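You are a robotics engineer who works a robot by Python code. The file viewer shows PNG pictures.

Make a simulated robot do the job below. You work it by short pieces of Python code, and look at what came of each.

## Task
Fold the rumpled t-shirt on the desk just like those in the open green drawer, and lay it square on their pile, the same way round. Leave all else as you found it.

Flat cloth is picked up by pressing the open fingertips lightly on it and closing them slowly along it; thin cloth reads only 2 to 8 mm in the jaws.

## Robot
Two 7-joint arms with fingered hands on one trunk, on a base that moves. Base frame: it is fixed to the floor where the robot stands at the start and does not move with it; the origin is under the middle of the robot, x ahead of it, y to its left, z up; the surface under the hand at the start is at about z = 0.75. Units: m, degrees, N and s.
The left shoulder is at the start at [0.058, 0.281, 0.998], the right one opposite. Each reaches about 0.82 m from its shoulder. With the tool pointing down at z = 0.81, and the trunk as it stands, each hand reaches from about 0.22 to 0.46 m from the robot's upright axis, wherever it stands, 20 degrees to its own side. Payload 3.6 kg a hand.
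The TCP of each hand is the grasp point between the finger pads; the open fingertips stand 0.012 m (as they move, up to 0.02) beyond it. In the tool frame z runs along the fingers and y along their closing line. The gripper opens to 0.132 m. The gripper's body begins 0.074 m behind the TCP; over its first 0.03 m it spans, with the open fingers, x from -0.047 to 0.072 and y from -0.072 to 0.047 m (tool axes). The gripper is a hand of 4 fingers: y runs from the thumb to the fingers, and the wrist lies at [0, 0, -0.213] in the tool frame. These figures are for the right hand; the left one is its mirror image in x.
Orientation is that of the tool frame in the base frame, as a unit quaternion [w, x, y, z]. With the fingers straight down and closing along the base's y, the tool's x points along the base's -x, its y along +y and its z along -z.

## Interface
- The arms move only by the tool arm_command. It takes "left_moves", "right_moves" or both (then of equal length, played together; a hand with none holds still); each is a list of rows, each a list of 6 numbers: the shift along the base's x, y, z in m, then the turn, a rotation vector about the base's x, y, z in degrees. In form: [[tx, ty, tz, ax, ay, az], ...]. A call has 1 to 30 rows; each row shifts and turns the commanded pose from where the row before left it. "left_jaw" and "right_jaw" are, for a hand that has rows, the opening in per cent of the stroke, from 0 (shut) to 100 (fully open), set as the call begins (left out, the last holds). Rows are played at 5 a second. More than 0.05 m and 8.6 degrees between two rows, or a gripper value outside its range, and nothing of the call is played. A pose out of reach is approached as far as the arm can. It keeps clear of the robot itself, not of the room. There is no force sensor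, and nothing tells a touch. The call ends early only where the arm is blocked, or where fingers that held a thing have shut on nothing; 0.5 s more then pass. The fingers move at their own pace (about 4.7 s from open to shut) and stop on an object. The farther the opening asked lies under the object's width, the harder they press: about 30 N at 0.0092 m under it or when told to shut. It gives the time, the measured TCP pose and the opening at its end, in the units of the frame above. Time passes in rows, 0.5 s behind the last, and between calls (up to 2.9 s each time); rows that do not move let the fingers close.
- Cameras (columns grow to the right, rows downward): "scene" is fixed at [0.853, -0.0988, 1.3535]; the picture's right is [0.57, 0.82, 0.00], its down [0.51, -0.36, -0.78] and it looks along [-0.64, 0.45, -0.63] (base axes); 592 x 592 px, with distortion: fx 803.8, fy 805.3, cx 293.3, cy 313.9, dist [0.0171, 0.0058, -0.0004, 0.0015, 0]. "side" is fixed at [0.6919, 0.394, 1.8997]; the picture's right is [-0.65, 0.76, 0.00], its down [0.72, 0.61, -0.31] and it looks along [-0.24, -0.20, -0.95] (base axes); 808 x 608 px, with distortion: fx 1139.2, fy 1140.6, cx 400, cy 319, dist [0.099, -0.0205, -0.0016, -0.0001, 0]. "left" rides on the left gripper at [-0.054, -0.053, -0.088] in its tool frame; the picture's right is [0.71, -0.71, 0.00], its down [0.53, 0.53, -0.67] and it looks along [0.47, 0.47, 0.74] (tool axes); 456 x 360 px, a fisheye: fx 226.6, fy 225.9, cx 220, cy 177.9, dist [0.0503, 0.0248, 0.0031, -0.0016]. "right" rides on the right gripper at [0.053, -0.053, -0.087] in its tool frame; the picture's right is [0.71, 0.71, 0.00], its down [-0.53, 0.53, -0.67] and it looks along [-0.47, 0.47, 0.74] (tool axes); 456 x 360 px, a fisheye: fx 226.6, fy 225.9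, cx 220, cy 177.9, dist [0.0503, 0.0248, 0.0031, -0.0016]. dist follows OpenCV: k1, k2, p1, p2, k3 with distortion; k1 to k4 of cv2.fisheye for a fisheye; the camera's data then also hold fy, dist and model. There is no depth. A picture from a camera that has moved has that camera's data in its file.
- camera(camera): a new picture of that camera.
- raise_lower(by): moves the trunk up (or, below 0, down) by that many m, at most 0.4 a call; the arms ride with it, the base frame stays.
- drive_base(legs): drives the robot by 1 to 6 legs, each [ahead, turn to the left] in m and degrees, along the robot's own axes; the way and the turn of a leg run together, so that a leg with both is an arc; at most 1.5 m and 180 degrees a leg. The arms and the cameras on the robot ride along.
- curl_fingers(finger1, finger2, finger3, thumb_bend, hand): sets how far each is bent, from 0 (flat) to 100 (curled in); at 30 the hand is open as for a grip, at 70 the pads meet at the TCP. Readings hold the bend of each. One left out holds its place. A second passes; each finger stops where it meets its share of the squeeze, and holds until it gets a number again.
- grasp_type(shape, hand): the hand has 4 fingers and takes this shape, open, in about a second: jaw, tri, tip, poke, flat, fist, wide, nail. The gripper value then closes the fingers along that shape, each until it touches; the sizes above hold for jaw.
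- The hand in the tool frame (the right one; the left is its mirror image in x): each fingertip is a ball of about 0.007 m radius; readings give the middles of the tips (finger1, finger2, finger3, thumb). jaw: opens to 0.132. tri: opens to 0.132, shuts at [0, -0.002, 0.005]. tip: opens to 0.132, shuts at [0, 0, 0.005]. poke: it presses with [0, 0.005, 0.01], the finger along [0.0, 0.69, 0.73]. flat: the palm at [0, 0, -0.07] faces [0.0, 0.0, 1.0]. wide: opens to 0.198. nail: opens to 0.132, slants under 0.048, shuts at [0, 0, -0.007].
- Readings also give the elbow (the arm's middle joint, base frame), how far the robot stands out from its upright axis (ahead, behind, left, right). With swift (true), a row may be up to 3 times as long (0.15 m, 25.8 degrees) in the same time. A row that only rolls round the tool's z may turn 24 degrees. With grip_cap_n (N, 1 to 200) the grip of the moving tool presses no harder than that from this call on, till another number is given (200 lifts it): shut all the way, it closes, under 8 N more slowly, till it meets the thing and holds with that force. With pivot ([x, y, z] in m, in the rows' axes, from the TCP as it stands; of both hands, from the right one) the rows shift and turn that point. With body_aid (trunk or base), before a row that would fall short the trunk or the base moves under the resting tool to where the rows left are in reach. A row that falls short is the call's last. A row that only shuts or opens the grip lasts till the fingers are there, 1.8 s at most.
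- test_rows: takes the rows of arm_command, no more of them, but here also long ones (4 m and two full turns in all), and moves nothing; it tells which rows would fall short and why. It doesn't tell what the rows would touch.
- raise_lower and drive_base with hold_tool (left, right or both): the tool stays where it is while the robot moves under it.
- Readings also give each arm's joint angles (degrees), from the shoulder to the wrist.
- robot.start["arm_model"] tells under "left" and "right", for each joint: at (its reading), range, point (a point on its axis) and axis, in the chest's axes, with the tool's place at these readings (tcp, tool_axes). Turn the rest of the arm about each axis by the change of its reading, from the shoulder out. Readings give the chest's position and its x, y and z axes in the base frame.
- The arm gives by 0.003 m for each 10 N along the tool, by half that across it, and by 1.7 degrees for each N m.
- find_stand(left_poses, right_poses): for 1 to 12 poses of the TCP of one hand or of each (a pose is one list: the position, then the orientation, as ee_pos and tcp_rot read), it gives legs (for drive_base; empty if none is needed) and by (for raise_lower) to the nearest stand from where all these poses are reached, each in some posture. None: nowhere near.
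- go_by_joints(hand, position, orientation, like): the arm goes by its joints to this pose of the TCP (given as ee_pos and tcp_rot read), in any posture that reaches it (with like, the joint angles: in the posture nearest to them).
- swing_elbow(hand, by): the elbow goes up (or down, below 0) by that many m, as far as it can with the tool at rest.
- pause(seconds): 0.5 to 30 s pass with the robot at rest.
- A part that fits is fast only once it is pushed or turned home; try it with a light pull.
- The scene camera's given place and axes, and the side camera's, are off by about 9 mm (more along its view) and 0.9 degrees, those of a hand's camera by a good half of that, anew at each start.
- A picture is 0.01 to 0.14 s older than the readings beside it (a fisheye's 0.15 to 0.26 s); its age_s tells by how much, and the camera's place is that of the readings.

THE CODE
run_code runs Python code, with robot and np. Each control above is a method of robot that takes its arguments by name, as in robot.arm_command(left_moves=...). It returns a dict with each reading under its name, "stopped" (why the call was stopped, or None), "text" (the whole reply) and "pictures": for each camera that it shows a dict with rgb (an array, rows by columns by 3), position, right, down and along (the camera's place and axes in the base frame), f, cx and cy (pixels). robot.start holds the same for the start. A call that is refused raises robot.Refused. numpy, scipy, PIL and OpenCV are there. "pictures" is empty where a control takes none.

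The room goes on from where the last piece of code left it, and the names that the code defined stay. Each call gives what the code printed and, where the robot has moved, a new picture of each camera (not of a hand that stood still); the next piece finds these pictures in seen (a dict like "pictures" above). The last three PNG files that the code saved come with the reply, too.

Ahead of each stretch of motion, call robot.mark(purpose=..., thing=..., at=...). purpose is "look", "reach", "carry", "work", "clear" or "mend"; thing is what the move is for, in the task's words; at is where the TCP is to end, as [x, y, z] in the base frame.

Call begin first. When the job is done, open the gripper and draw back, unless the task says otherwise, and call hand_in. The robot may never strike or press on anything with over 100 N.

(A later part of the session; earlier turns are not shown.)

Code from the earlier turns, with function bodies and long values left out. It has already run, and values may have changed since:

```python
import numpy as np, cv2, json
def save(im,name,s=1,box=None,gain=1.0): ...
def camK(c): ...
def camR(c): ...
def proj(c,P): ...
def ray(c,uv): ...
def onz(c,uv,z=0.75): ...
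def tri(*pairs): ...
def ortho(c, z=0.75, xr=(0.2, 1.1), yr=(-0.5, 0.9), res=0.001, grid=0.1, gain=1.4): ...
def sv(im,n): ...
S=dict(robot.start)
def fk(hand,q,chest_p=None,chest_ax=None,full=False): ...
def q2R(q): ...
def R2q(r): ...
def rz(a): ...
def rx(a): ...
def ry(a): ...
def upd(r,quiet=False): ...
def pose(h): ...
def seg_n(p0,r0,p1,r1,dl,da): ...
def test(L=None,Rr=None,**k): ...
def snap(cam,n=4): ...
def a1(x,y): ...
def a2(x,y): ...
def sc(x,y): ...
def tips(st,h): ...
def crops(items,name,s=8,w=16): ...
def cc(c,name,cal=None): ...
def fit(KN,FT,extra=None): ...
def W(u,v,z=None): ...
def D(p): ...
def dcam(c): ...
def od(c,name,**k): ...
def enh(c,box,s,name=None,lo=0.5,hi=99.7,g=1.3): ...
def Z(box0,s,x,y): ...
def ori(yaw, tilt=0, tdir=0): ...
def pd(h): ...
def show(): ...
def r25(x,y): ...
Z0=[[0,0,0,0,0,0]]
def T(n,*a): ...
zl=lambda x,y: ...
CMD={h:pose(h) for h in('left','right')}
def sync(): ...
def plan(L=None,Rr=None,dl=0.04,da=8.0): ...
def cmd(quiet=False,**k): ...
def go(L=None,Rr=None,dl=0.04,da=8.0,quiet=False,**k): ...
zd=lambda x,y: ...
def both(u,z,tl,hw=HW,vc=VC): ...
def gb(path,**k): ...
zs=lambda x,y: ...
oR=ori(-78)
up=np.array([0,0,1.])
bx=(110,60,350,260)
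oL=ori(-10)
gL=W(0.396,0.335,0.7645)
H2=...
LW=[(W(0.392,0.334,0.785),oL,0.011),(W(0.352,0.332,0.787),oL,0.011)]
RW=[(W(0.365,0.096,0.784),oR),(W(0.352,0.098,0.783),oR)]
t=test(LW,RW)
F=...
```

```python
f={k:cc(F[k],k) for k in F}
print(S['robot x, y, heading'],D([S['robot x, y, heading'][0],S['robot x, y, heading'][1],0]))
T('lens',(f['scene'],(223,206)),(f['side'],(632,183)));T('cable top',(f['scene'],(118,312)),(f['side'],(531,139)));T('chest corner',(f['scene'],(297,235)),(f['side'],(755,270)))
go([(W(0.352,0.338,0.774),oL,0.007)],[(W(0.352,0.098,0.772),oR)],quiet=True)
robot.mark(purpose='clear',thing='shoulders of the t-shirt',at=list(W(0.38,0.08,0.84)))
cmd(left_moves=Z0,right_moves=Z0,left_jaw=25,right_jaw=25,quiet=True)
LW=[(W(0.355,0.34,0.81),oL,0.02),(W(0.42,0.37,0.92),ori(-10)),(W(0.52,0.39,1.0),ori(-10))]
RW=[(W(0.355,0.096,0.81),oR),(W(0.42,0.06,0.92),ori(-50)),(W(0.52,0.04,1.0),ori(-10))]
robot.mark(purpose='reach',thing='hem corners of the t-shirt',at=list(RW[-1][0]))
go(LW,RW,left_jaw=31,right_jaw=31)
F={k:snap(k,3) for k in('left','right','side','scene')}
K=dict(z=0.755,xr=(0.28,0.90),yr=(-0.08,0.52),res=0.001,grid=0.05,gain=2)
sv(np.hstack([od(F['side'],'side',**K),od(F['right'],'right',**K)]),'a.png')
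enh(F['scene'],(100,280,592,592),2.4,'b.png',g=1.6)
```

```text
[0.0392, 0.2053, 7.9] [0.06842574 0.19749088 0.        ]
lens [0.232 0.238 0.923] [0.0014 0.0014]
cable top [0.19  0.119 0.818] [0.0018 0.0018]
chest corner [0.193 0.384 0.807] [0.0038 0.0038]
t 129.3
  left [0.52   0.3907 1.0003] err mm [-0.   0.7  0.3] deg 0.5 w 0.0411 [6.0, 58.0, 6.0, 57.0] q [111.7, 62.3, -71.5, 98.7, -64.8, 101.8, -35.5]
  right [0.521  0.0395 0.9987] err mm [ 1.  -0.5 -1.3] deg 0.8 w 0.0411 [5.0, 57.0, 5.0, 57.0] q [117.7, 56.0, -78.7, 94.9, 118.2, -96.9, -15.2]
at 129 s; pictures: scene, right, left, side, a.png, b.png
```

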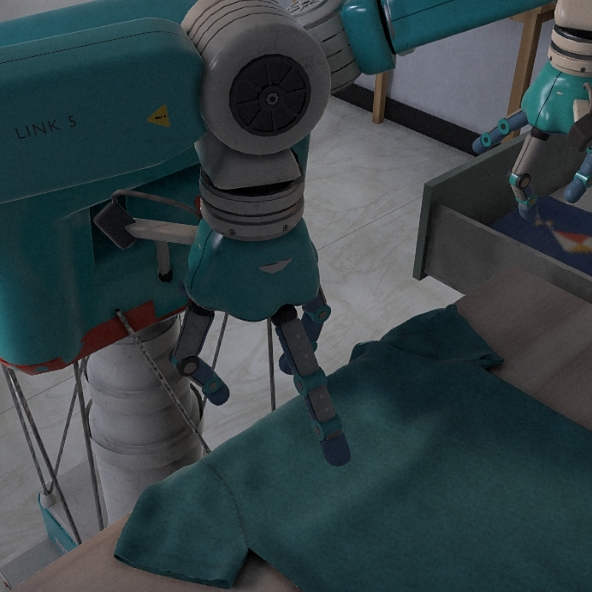

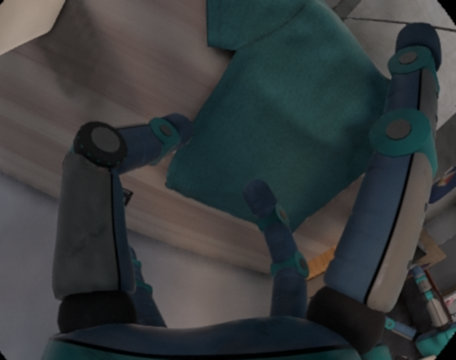

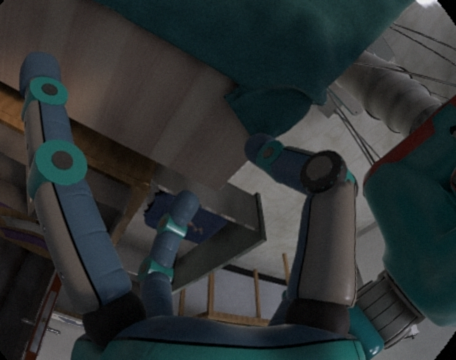

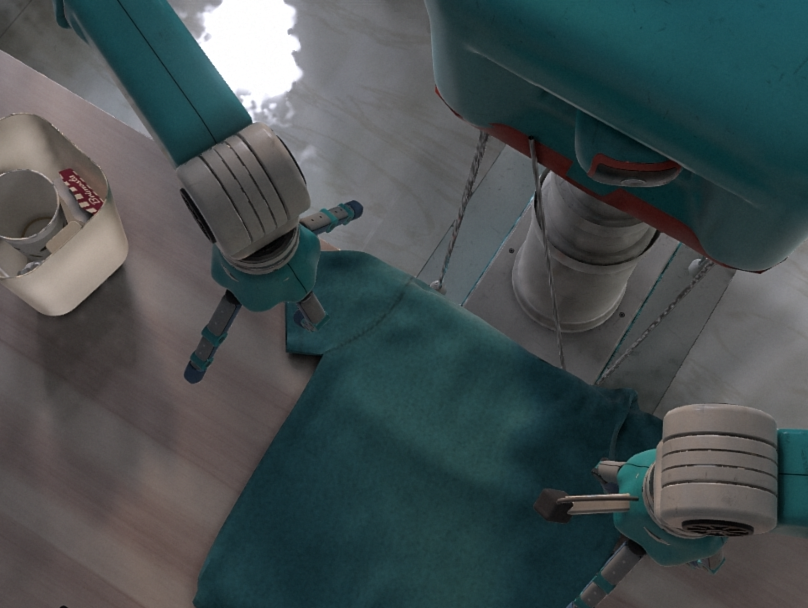

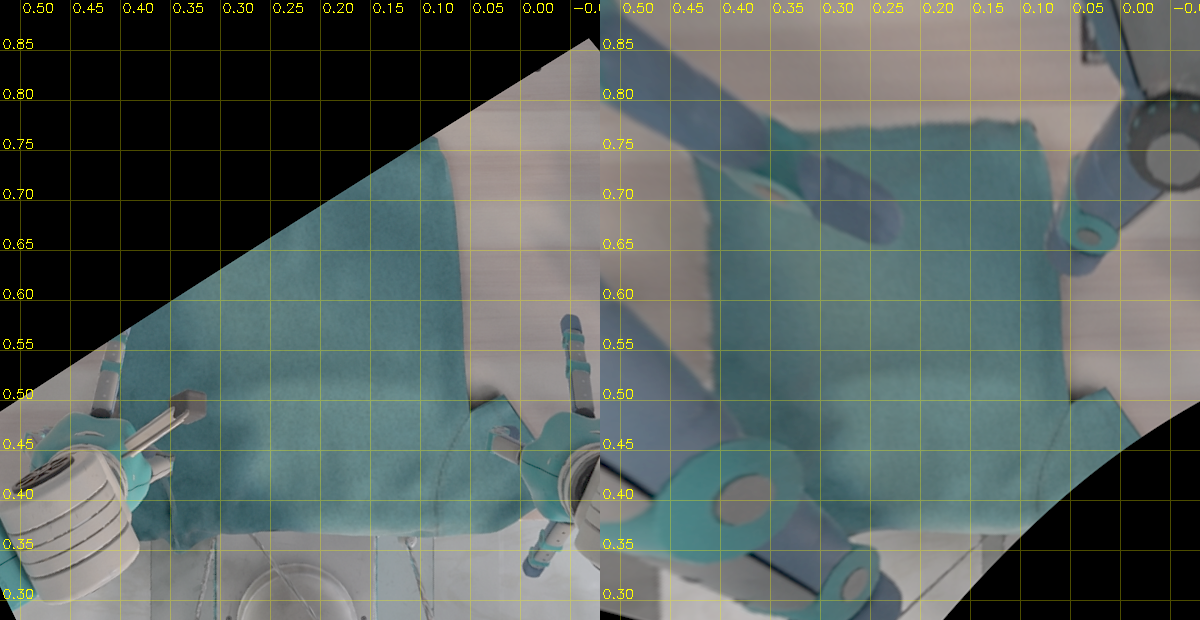

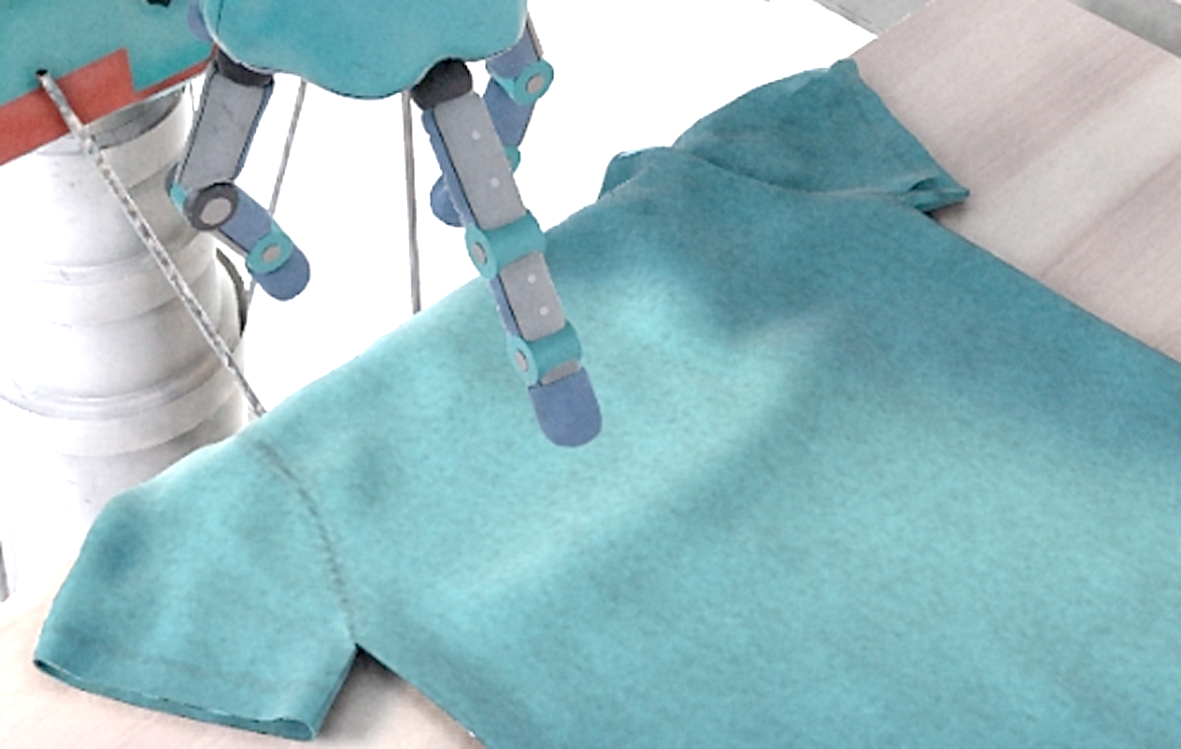

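```python
robot.mark(purpose='reach',thing='hem corners of the t-shirt',at=list(W(0.63,0.04,1.0)))
r=upd(robot.drive_base(legs=[[0.11,0.4]]));sync();print(S['robot x, y, heading'],D(S['robot x, y, heading'][:2]+[0]))
F={k:snap(k,3) for k in('left','right','side','scene')}
K=dict(z=0.755,xr=(0.55,0.90),yr=(-0.05,0.52),res=0.0005,grid=0.05,gain=2)
sv(od(F['right'],'right',**K),'a.png')
```

```text
t 130.7 stopped: None
  left [0.5704, 0.4795, 0.999] [-0.003, 0.013, 1.0, 0.001] w 0.0411 q [111.6, 62.3, -71.5, 98.7, -64.9, 101.7, -35.5]
  right [0.6239, 0.1325, 0.9979] [-0.005, 0.01, 1.0, 0.001] w 0.0411 q [117.8, 56.0, -78.8, 95.0, 118.1, -96.8, -14.9]
[0.1537, 0.2226, 8.1] [0.1842238  0.19808089 0.        ]
at 131 s; pictures: scene, right, left, side, a.png
```

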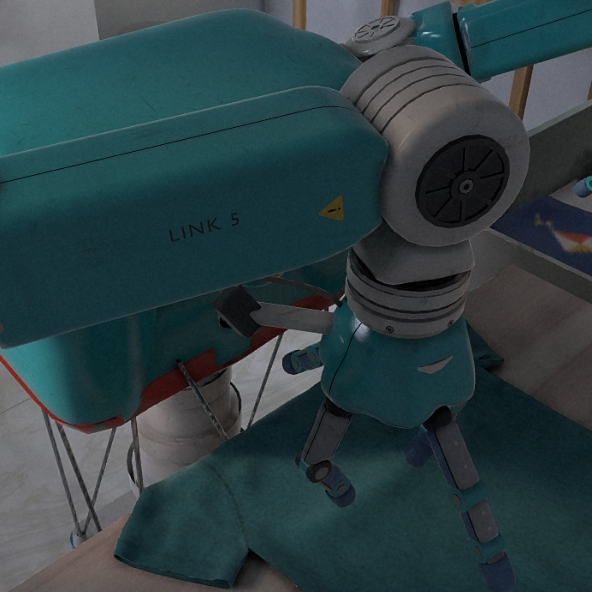

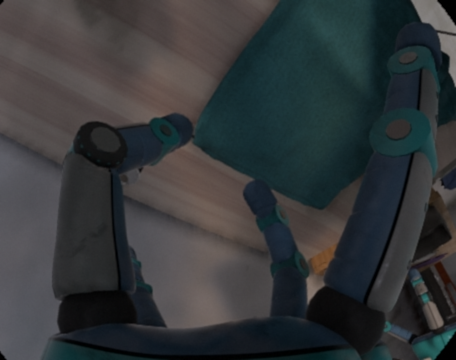

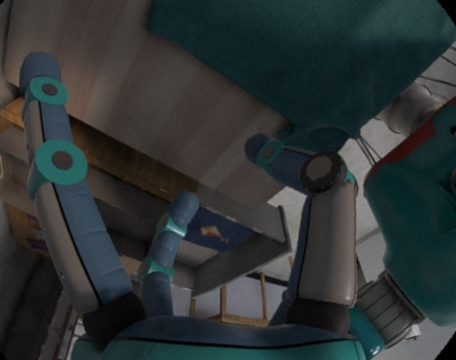

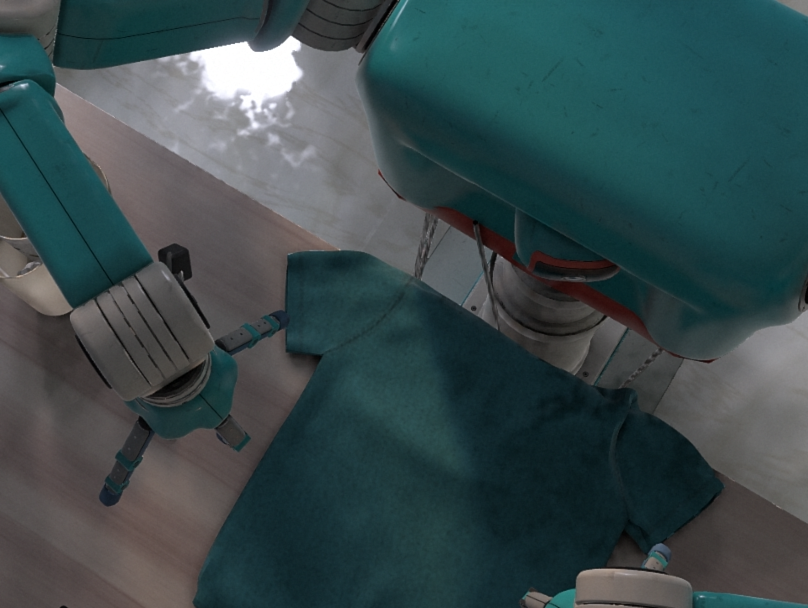

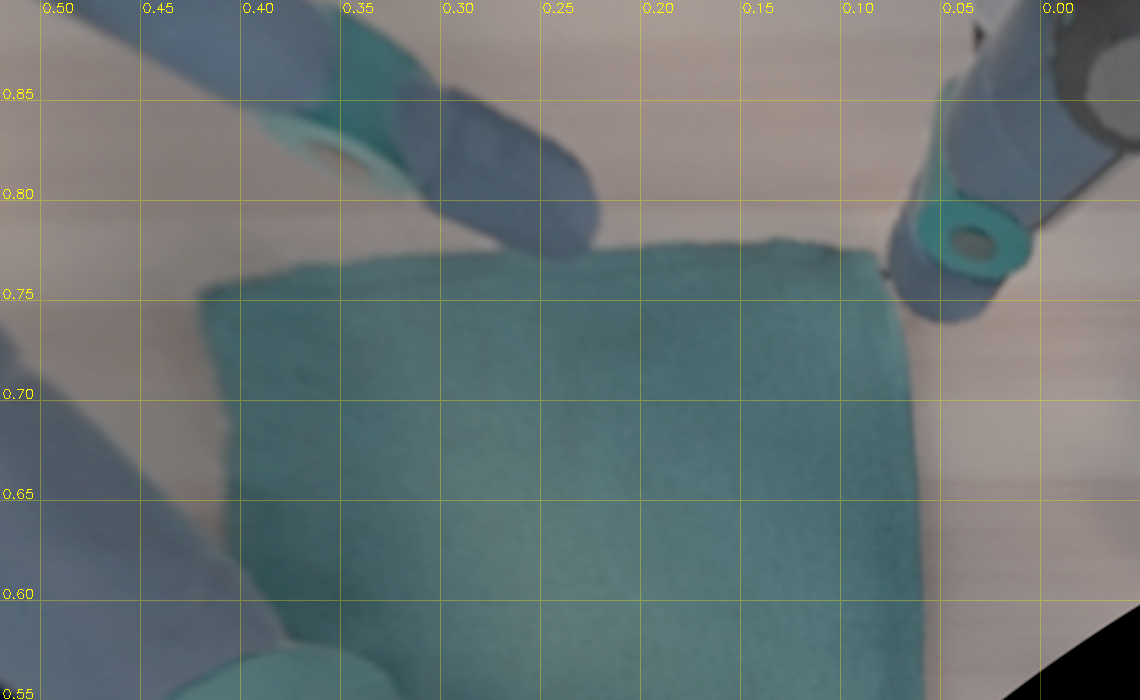

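```python
oR=ori(6);oL=ori(4)
gR=W(0.754,0.081,0.7645);gL=W(0.735,0.404,0.7645)
LW=[(W(0.72,0.404,0.86),oL),(gL+0.04*up,oL,0.03)];RW=[(W(0.74,0.075,0.86),oR),(gR+0.04*up,oR)]
t=test(LW+[(gL,oL),(W(0.78,0.39,0.785),ori(0))],RW+[(gR,oR),(W(0.785,0.065,0.785),ori(2))])
if t.startswith('every'):
    go(LW,RW)
    H={k:snap(k,2) for k in('right','left')}
    K=dict(z=0.758,xr=(0.66,0.82),res=0.0003,grid=0.02,gain=2.0)
    sv(np.hstack([od(H['left'],'left',yr=(0.32,0.50),**K),od(H['right'],'right',yr=(0.0,0.18),**K)]),'a.png');show()
```

```text
every row is in reach
left fingertips at the last pose, as now bent (base frame): [[0.809, 0.512, 0.795], [0.71, 0.525, 0.781], [0.619, 0.485, 0.795], [0.718, 0.472, 0.781]]
right fingertips at the last pose, as now bent (base frame): [[0.671, 0.161, 0.795], [0.761, 0.205, 0.781], [0.86, 0.195, 0.795], [0.77, 0.151, 0.781]]
t 133.2
  left [0.7343 0.4036 0.8054] err mm [-0.7 -0.4  0.9] deg 0.2 w 0.0411 [6.0, 58.0, 6.0, 57.0] q [93.0, 51.1, -81.1, 83.3, -82.9, 83.6, -34.9]
  right [0.7532 0.0811 0.8049] err mm [-0.8  0.1  0.4] deg 0.4 w 0.0411 [5.0, 57.0, 5.0, 57.0] q [99.6, 34.7, -86.6, 68.6, 101.8, -81.4, -43.2]
left [0.7343 0.4036 0.8054] w 0.0411 [6.0, 58.0, 6.0, 57.0] [[0.83, 0.409, 0.815], [0.733, 0.431, 0.801], [0.639, 0.397, 0.814], [0.735, 0.377, 0.801]]
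right [0.7532 0.0811 0.8049] w 0.0411 [5.0, 57.0, 5.0, 57.0] [[0.658, 0.072, 0.814], [0.75, 0.108, 0.8], [0.849, 0.091, 0.814], [0.756, 0.054, 0.8]]
at 133 s; pictures: scene, right, left, side, a.png
```

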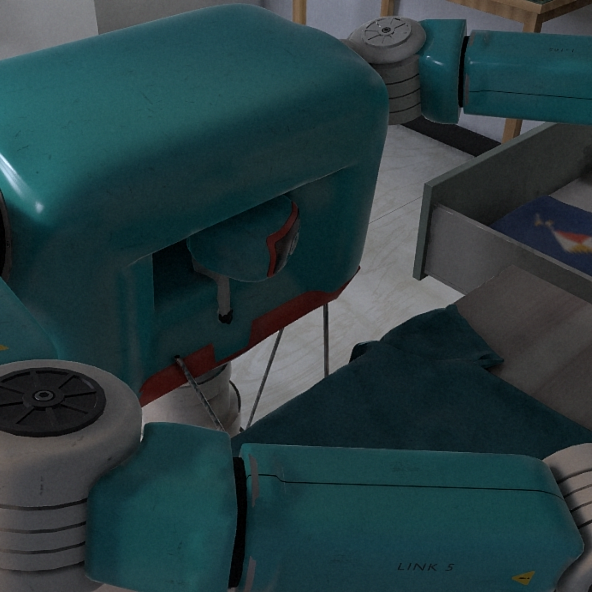

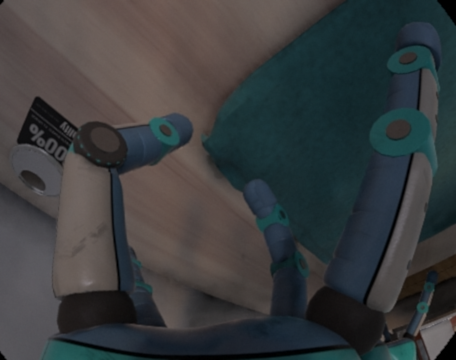

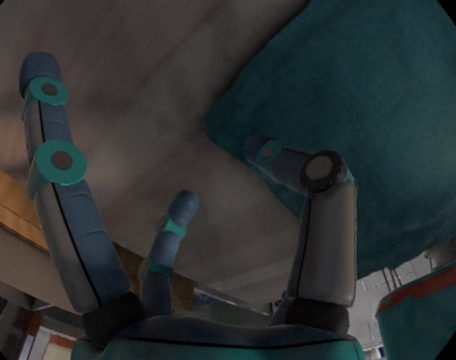

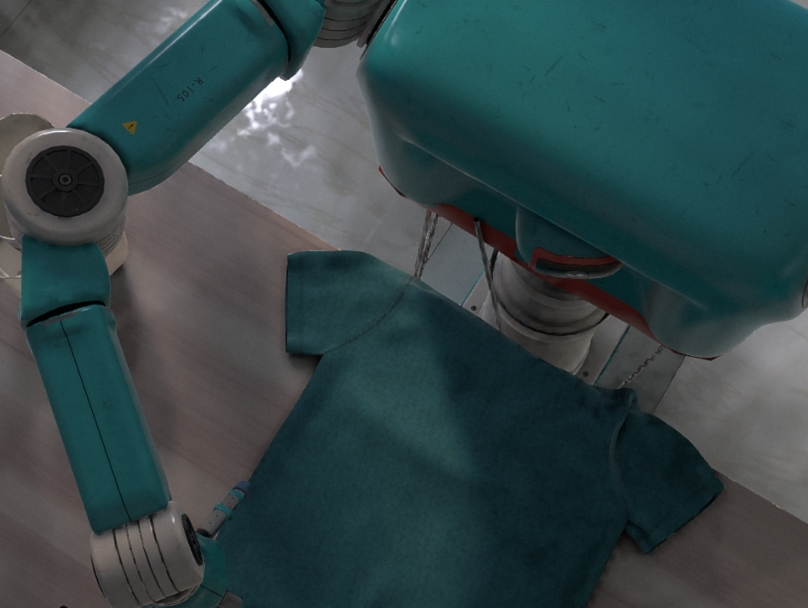

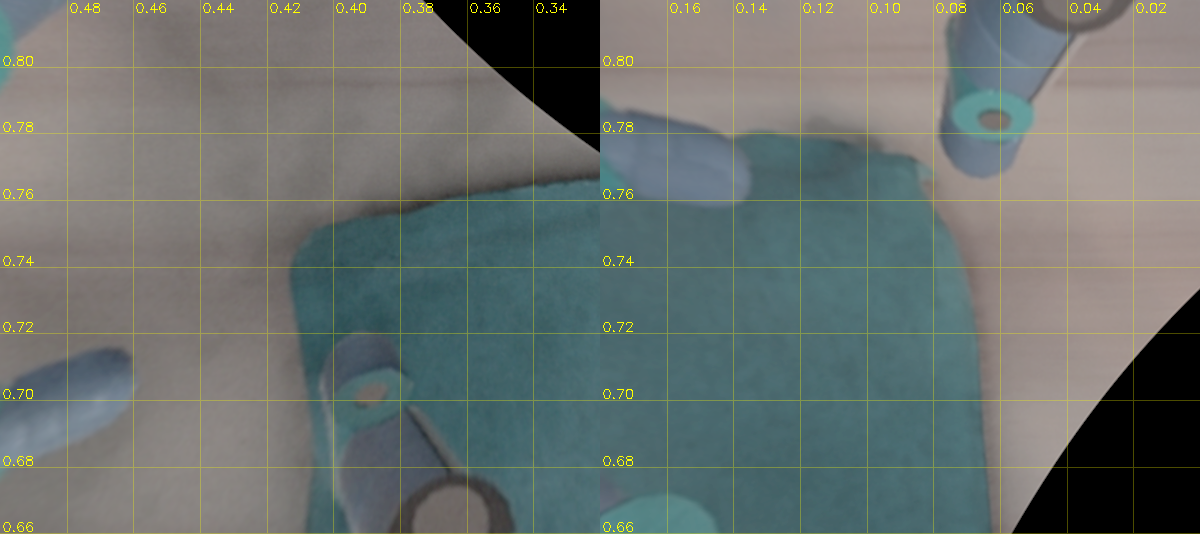

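```python
gR=W(0.755,0.079,0.7632);gL=W(0.734,0.407,0.7632)
go([(gL+0.014*up,oL,0.015),(gL,oL,0.0071)],[(gR+0.014*up,oR),(gR,oR)])
H1={k:snap(k,1) for k in('right','left')}
ok=all(pose(h)[0][2]-CMD[h][0][2]>0.0008 for h in CMD)
if ok:
    robot.mark(purpose='work',thing='hem corners of the t-shirt',at=list(gR))
    cmd(left_moves=Z0*2,right_moves=Z0*2,left_jaw=0,right_jaw=0)
H2={k:snap(k,1) for k in('right','left')}
sv(np.vstack([np.hstack([enh(H1[k],bx,2.6),enh(H2[k],bx,2.6)]) for k in('left','right')]),'a.png')
```

```text
t 134.5
  left [0.7326 0.4059 0.7667] err mm [-1.4 -1.1  3.5] deg 0.3 w 0.0415 [6.0, 58.0, 6.0, 57.0] q [89.3, 50.2, -82.3, 83.4, -85.6, 79.7, -34.7]
  right [0.7533 0.0799 0.7661] err mm [-1.7  0.9  2.9] deg 0.4 w 0.0418 [5.0, 58.0, 5.0, 57.0] q [95.9, 33.4, -87.4, 68.0, 99.1, -78.1, -43.2]
t 137.2
  left [0.733  0.4049 0.767 ] err mm [-1.  -2.1  3.8] deg 0.2 w 0.0 [18.0, 70.0, 18.0, 68.0] q [89.4, 50.1, -82.3, 83.3, -85.7, 79.8, -34.7]
  right [0.7534 0.0799 0.7658] err mm [-1.6  0.9  2.6] deg 0.5 w 0.002 [17.0, 67.0, 18.0, 70.0] q [95.8, 33.4, -87.3, 67.9, 99.1, -78.1, -43.3]
at 137 s; pictures: scene, right, left, side, a.png
```

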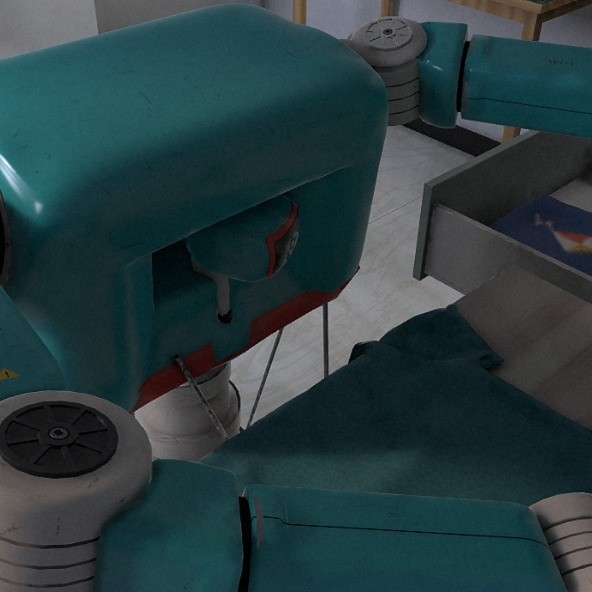

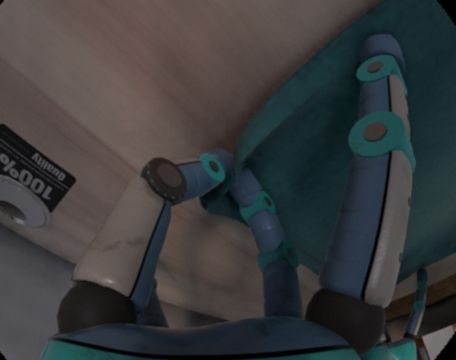

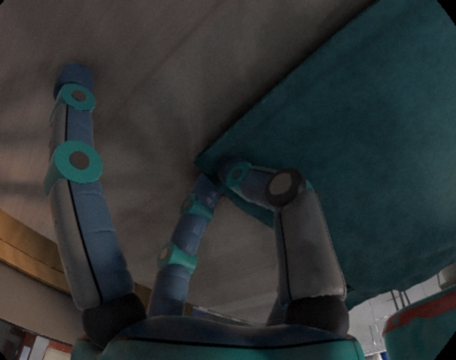

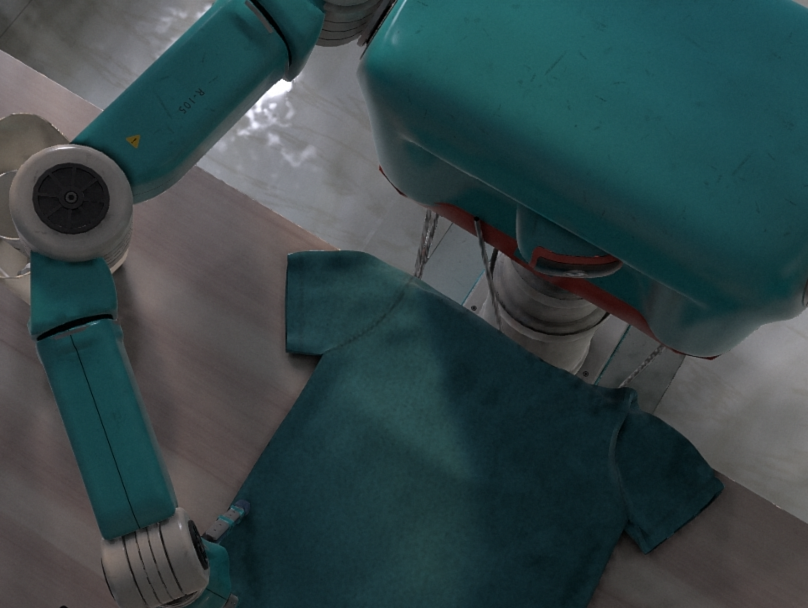

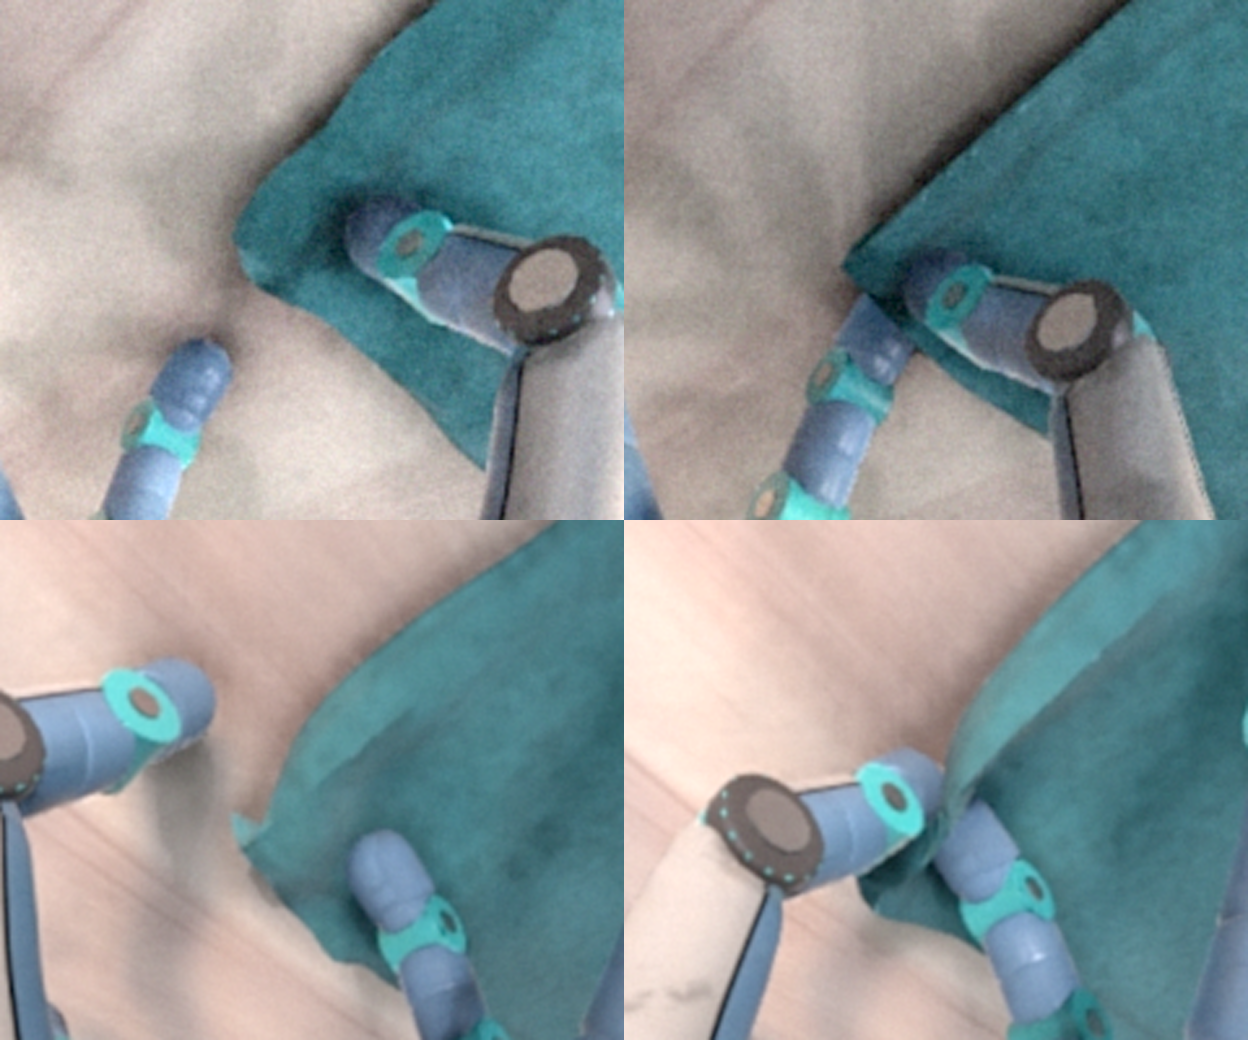

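```python
LW=[(W(0.737,0.404,0.780),oL,0.009),(W(0.782,0.390,0.782),ori(0),0.009)]
RW=[(W(0.756,0.080,0.780),oR),(W(0.780,0.066,0.782),ori(1))]
robot.mark(purpose='work',thing='t-shirt: draw it square by the hem',at=list(RW[-1][0]))
go(LW,RW)
F={k:snap(k,2) for k in('left','right','side','scene')}
K=dict(z=0.757,xr=(0.28,0.72),yr=(-0.08,0.52),res=0.0005,grid=0.05,gain=2)
sv(od(F['side'],'side',**K),'a.png')
sv(np.hstack([enh(F[k],bx,2.6) for k in('left','right')]),'b.png')
```

```text
t 140.3
  left [0.7805 0.3897 0.7822] err mm [-1.5 -0.3  0.2] deg 0.2 w 0.0 [28.0, 70.0, 28.0, 68.0] q [91.9, 41.5, -81.2, 65.8, -83.9, 83.0, -47.3]
  right [0.7786 0.066  0.7832] err mm [-1.4 -0.   1.2] deg 0.3 w 0.002 [24.0, 67.0, 28.0, 70.0] q [96.7, 31.9, -86.0, 59.5, 100.2, -81.3, -45.1]
at 140 s; pictures: scene, right, left, side, a.png, b.png
```

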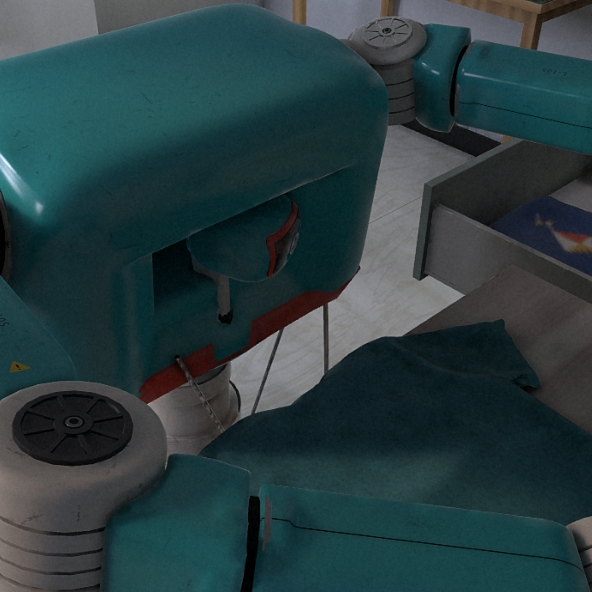

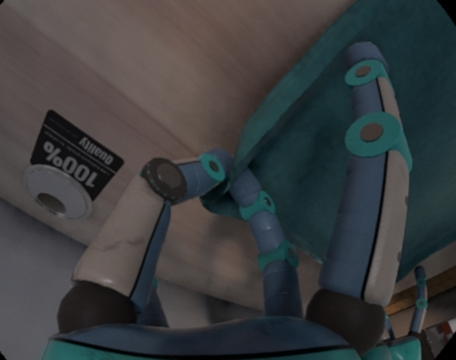

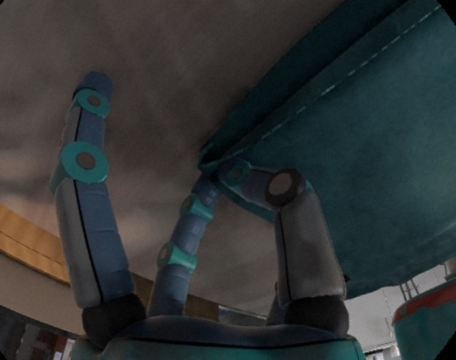

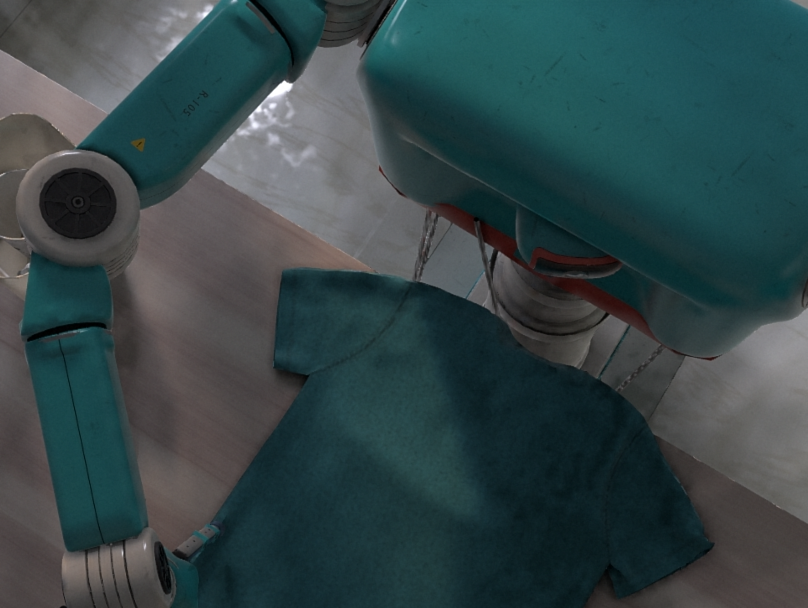

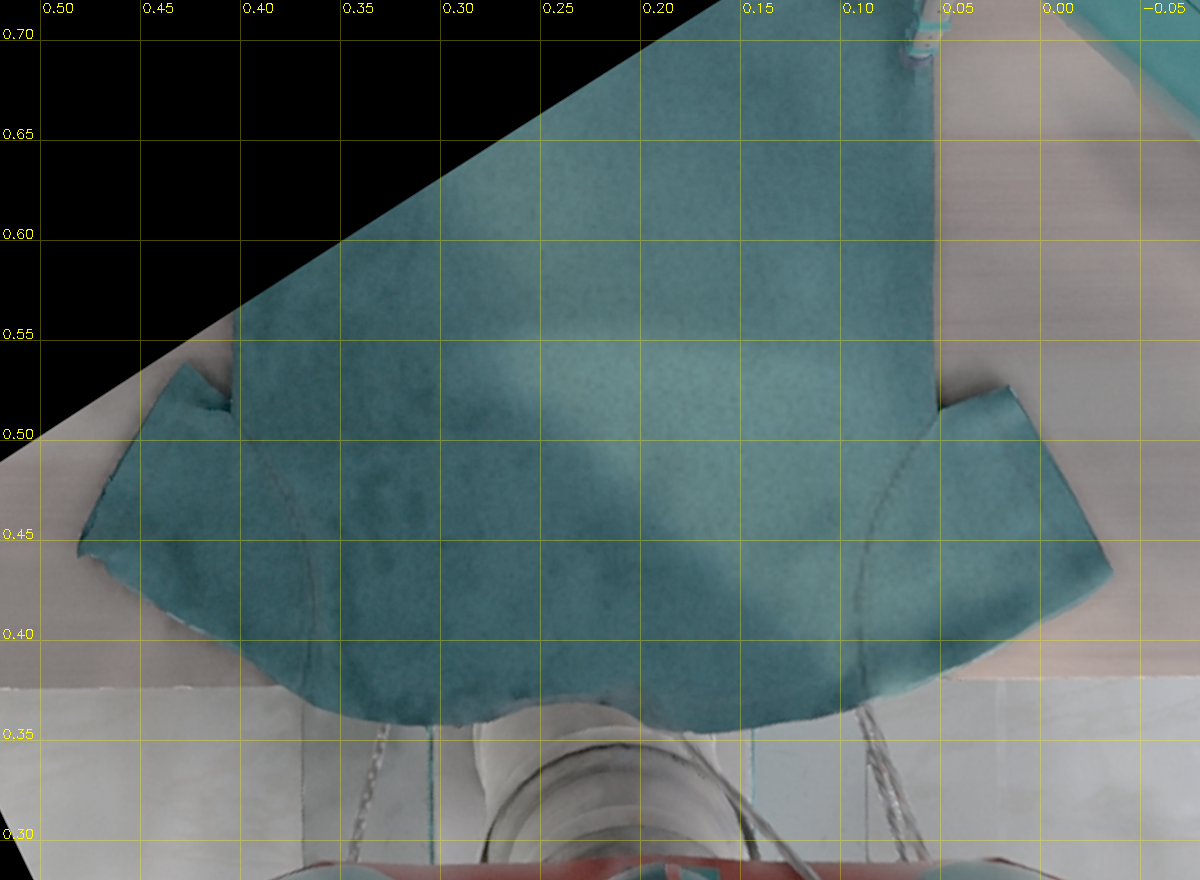

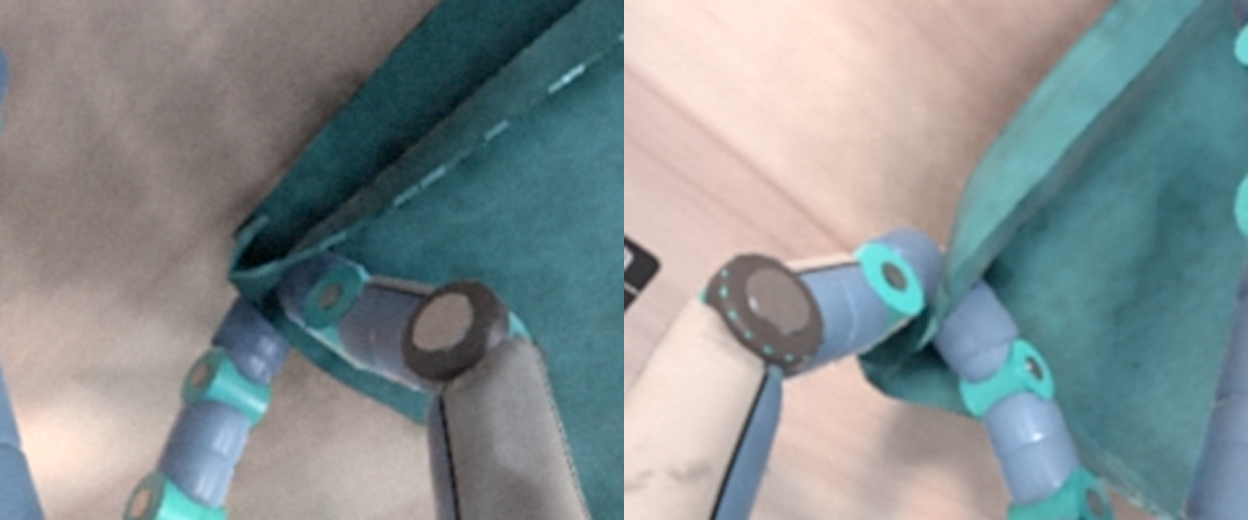

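```python
show();print(S['right_elbow'],S['left_elbow'],D(S['right_elbow']),D(S['left_elbow']))
for yaw,tl,td,p in [(28,0,0,(0.47,-0.01)),(-65,0,0,(0.435,-0.005)),(28,15,-90,(0.47,-0.01)),(28,30,-90,(0.47,-0.01))]:
    print(yaw,tl)
    test([(W(0.75,0.39,0.84),ori(0)),(W(0.58,0.20,0.85),ori(yaw/2,tl,td)),(W(*p,0.81),ori(yaw,tl,td)),(W(*p,0.765),ori(yaw,tl,td))])
```

```text
left [0.7805 0.3897 0.7822] w 0.0 [28.0, 70.0, 28.0, 68.0] [[0.855, 0.39, 0.779], [0.78, 0.394, 0.774], [0.706, 0.39, 0.777], [0.781, 0.382, 0.777]]
right [0.7786 0.066  0.7832] w 0.002 [24.0, 67.0, 28.0, 70.0] [[0.7, 0.065, 0.78], [0.778, 0.078, 0.778], [0.853, 0.067, 0.778], [0.779, 0.065, 0.78]]
[0.5701, -0.0379, 1.036] [0.4619, 0.6369, 1.028] [ 0.55865755 -0.1198005   1.036     ] [0.54900243 0.56355085 1.028     ]
28 0
left hand would fall short: row 3, 4 (row 3: the arm would meet the robot's body; short by 0.084 m and 5.0 degrees; no clear posture reaches the last pose from here; it does with the tool turned by [-30.0, 5.0, 0.0] degrees about the base axes; with body_aid the robot looks for a place from which the rows are in reach)
left fingertips at the last pose, as now bent (base frame): [[0.526, 0.102, 0.762], [0.463, 0.061, 0.759], [0.405, 0.013, 0.762], [0.47, 0.051, 0.761]]
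-65 0
left hand would fall short: row 3, 4 (row 3: the arm would meet the robot's body; short by 0.085 m and 10.0 degrees; no clear posture reaches the last pose from here; it does with the tool turned by [-25.0, -16.0, 0.0] degrees about the base axes; with body_aid the robot looks for a place from which the rows are in reach)
left fingertips at the last pose, as now bent (base frame): [[0.471, -0.005, 0.762], [0.433, 0.06, 0.759], [0.389, 0.12, 0.762], [0.423, 0.053, 0.761]]
28 15
left hand would fall short: row 3, 4 (row 3: the arm would meet the robot's body; short by 0.023 m and 1.0 degrees; the last pose is in reach with the trunk moved by -0.15 m; with body_aid the robot looks for a place from which the rows are in reach)
left fingertips at the last pose, as now bent (base frame): [[0.526, 0.1, 0.753], [0.463, 0.059, 0.758], [0.405, 0.014, 0.771], [0.47, 0.05, 0.763]]
28 30
every row is in reach
left fingertips at the last pose, as now bent (base frame): [[0.527, 0.096, 0.745], [0.463, 0.057, 0.758], [0.404, 0.016, 0.78], [0.47, 0.05, 0.765]]
at 140 s; pictures: scene, side
```

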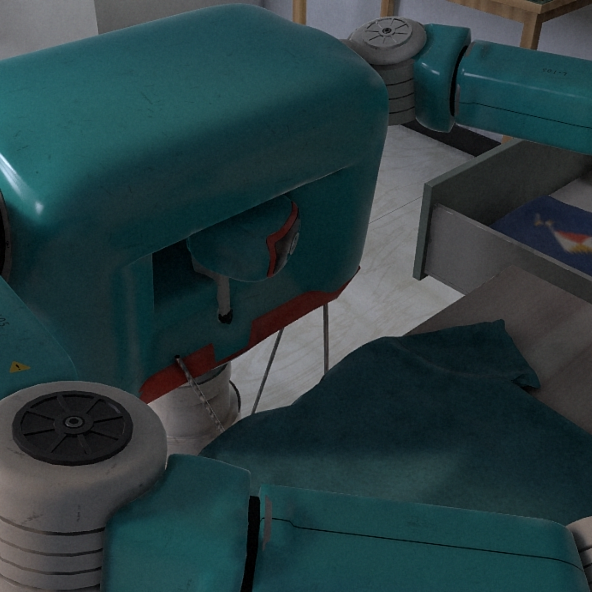

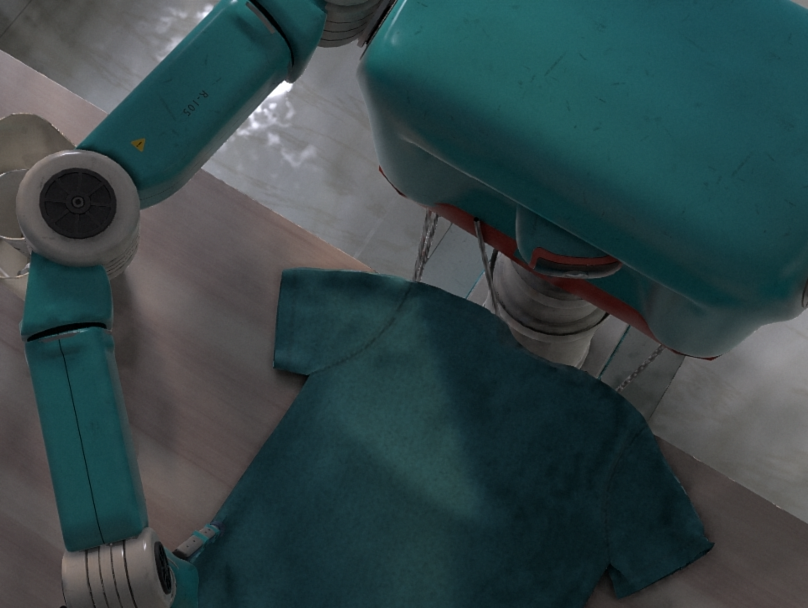

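```python
oRc=ori(28);oLc=ori(-30)
gR=W(0.487,-0.003,0.7635);gL=W(0.498,0.447,0.7635)
LW=[(W(0.78,0.395,0.81),ori(0),0.02),(W(0.56,0.44,0.83),ori(-25)),(gL+0.04*up,oLc,0.03)]
RW=[(W(0.78,0.06,0.81),ori(1)),(W(0.55,0.005,0.83),ori(24)),(gR+0.04*up,oRc)]
t=test(LW+[(gL,oLc)],RW+[(gR,oRc)])
t2=test(None,RW+[(gR,oRc),(W(0.487,0.04,0.84),ori(20)),(W(0.487,0.15,0.86),ori(0)),(W(0.487,0.245,0.785),ori(-28))])
if t.startswith('every'):
    robot.mark(purpose='clear',thing='hem corners of the t-shirt',at=list(RW[0][0]))
    go([(W(0.782,0.392,0.774),ori(0),0.008)],[(W(0.780,0.064,0.774),ori(1))],quiet=True)
    cmd(left_moves=Z0,right_moves=Z0,left_jaw=22,right_jaw=22,quiet=True)
    robot.mark(purpose='reach',thing='sleeves of the t-shirt',at=list(gR))
    go(LW,RW,left_jaw=31,right_jaw=31)
    H={k:snap(k,2) for k in('right','left')}
    K=dict(z=0.758,xr=(0.40,0.58),res=0.0003,grid=0.02,gain=2.0)
    sv(np.hstack([od(H['left'],'left',yr=(0.35,0.53),**K),od(H['right'],'right',yr=(-0.08,0.10),**K)]),'a.png');show()
```

```text
every row is in reach
left fingertips at the last pose, as now bent (base frame): [[0.496, 0.486, 0.76], [0.428, 0.518, 0.757], [0.357, 0.542, 0.76], [0.424, 0.507, 0.759]]
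right fingertips at the last pose, as now bent (base frame): [[0.418, 0.022, 0.761], [0.473, 0.078, 0.759], [0.541, 0.113, 0.76], [0.481, 0.067, 0.76]]
every row is in reach
right fingertips at the last pose, as now bent (base frame): [[0.371, 0.34, 0.782], [0.449, 0.325, 0.781], [0.515, 0.288, 0.782], [0.444, 0.312, 0.782]]
t 145.7
  left [0.4963 0.4472 0.8045] err mm [-1.7  0.2  1. ] deg 0.2 w 0.0394 [5.0, 58.0, 6.0, 59.0] q [87.3, 79.7, -78.0, 143.1, -87.0, 78.8, -37.6]
  right [ 0.4847 -0.0014  0.8049] err mm [-2.3  1.6  1.4] deg 0.3 w 0.0411 [4.0, 58.0, 7.0, 58.0] q [97.6, 67.0, -85.7, 142.4, 93.5, -75.4, -23.5]
left [0.4963 0.4472 0.8045] w 0.0394 [5.0, 58.0, 6.0, 59.0] [[0.58, 0.399, 0.813], [0.509, 0.471, 0.8], [0.413, 0.494, 0.813], [0.482, 0.424, 0.799]]
right [ 0.4847 -0.0014  0.8049] w 0.0411 [4.0, 58.0, 7.0, 58.0] [[0.4, -0.046, 0.815], [0.472, 0.022, 0.8], [0.568, 0.042, 0.812], [0.497, -0.026, 0.799]]
at 146 s; pictures: scene, right, left, side, a.png
```

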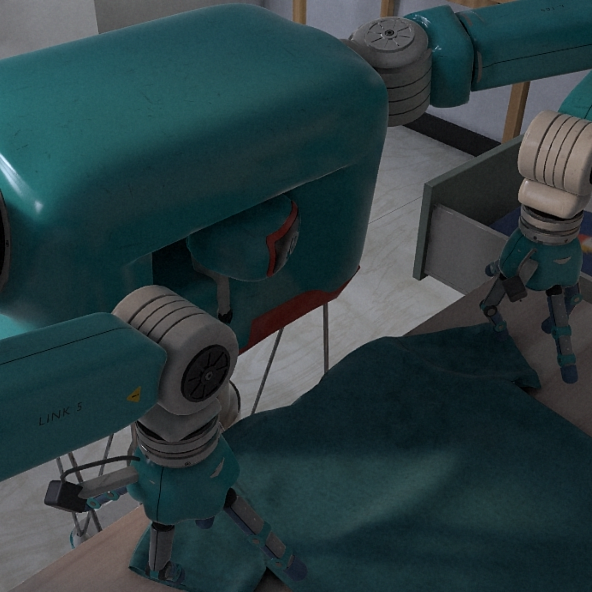

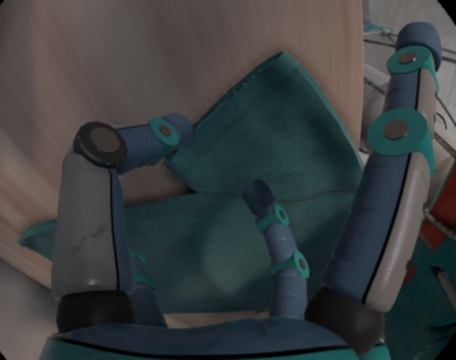

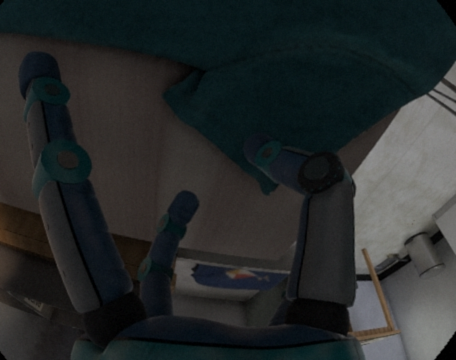

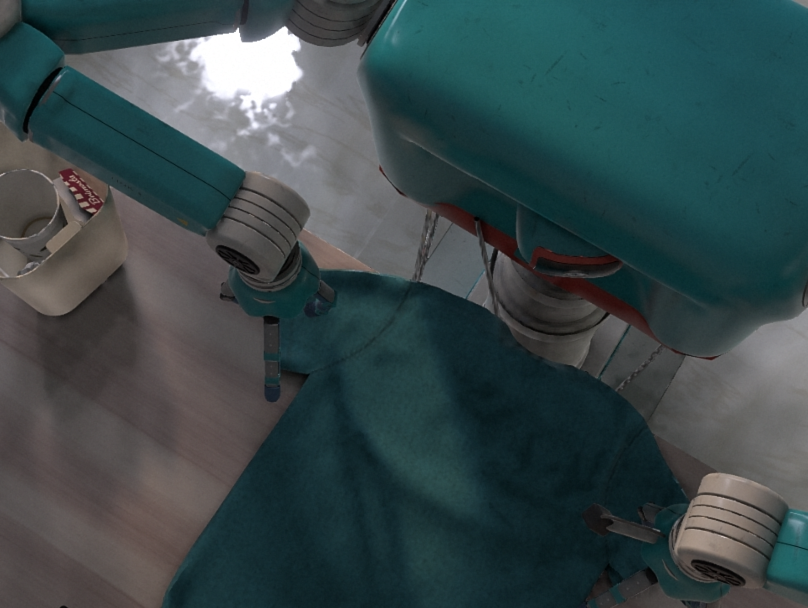

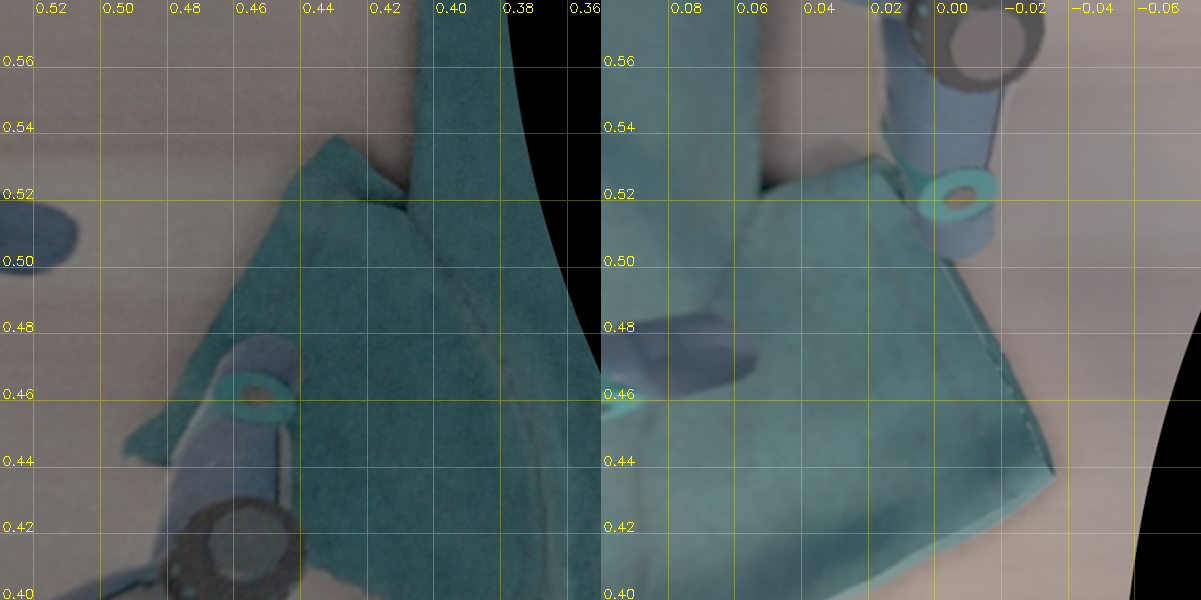

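```python
gR=W(0.489,-0.006,0.7628);gL=W(0.500,0.449,0.7630)
go([(gL+0.014*up,oLc,0.015),(gL,oLc,0.0071)],[(gR+0.014*up,oRc),(gR,oRc)])
H1={k:snap(k,1) for k in('right','left')}
ok=all(pose(h)[0][2]-CMD[h][0][2]>0.0015 for h in CMD)
if ok:
    robot.mark(purpose='work',thing='sleeves of the t-shirt',at=list(gR))
    cmd(left_moves=Z0*2,right_moves=Z0*2,left_jaw=0,right_jaw=0)
H2={k:snap(k,1) for k in('right','left')}
sv(np.vstack([np.hstack([enh(H1[k],bx,2.6),enh(H2[k],bx,2.6)]) for k in('left','right')]),'a.png')
```

```text
t 147.0
  left [0.4984 0.4489 0.7658] err mm [-1.6 -0.1  2.8] deg 0.5 w 0.0408 [5.0, 58.0, 6.0, 58.0] q [81.6, 77.5, -80.9, 141.9, -94.9, 76.3, -37.7]
  right [ 0.4863 -0.0046  0.7644] err mm [-2.7  1.4  1.6] deg 0.2 w 0.0415 [4.0, 58.0, 7.0, 58.0] q [92.0, 64.9, -89.3, 141.5, 84.8, -73.6, -22.4]
t 149.7
  left [0.4987 0.4486 0.7668] err mm [-1.3 -0.4  3.8] deg 0.4 w 0.0 [17.0, 69.0, 18.0, 70.0] q [81.8, 77.4, -80.8, 142.0, -95.0, 76.5, -37.3]
  right [ 0.4865 -0.0044  0.7654] err mm [-2.5  1.6  2.6] deg 0.2 w 0.0 [17.0, 69.0, 17.0, 70.0] q [92.1, 64.9, -89.2, 141.5, 84.9, -73.6, -22.4]
at 150 s; pictures: scene, right, left, side, a.png
```

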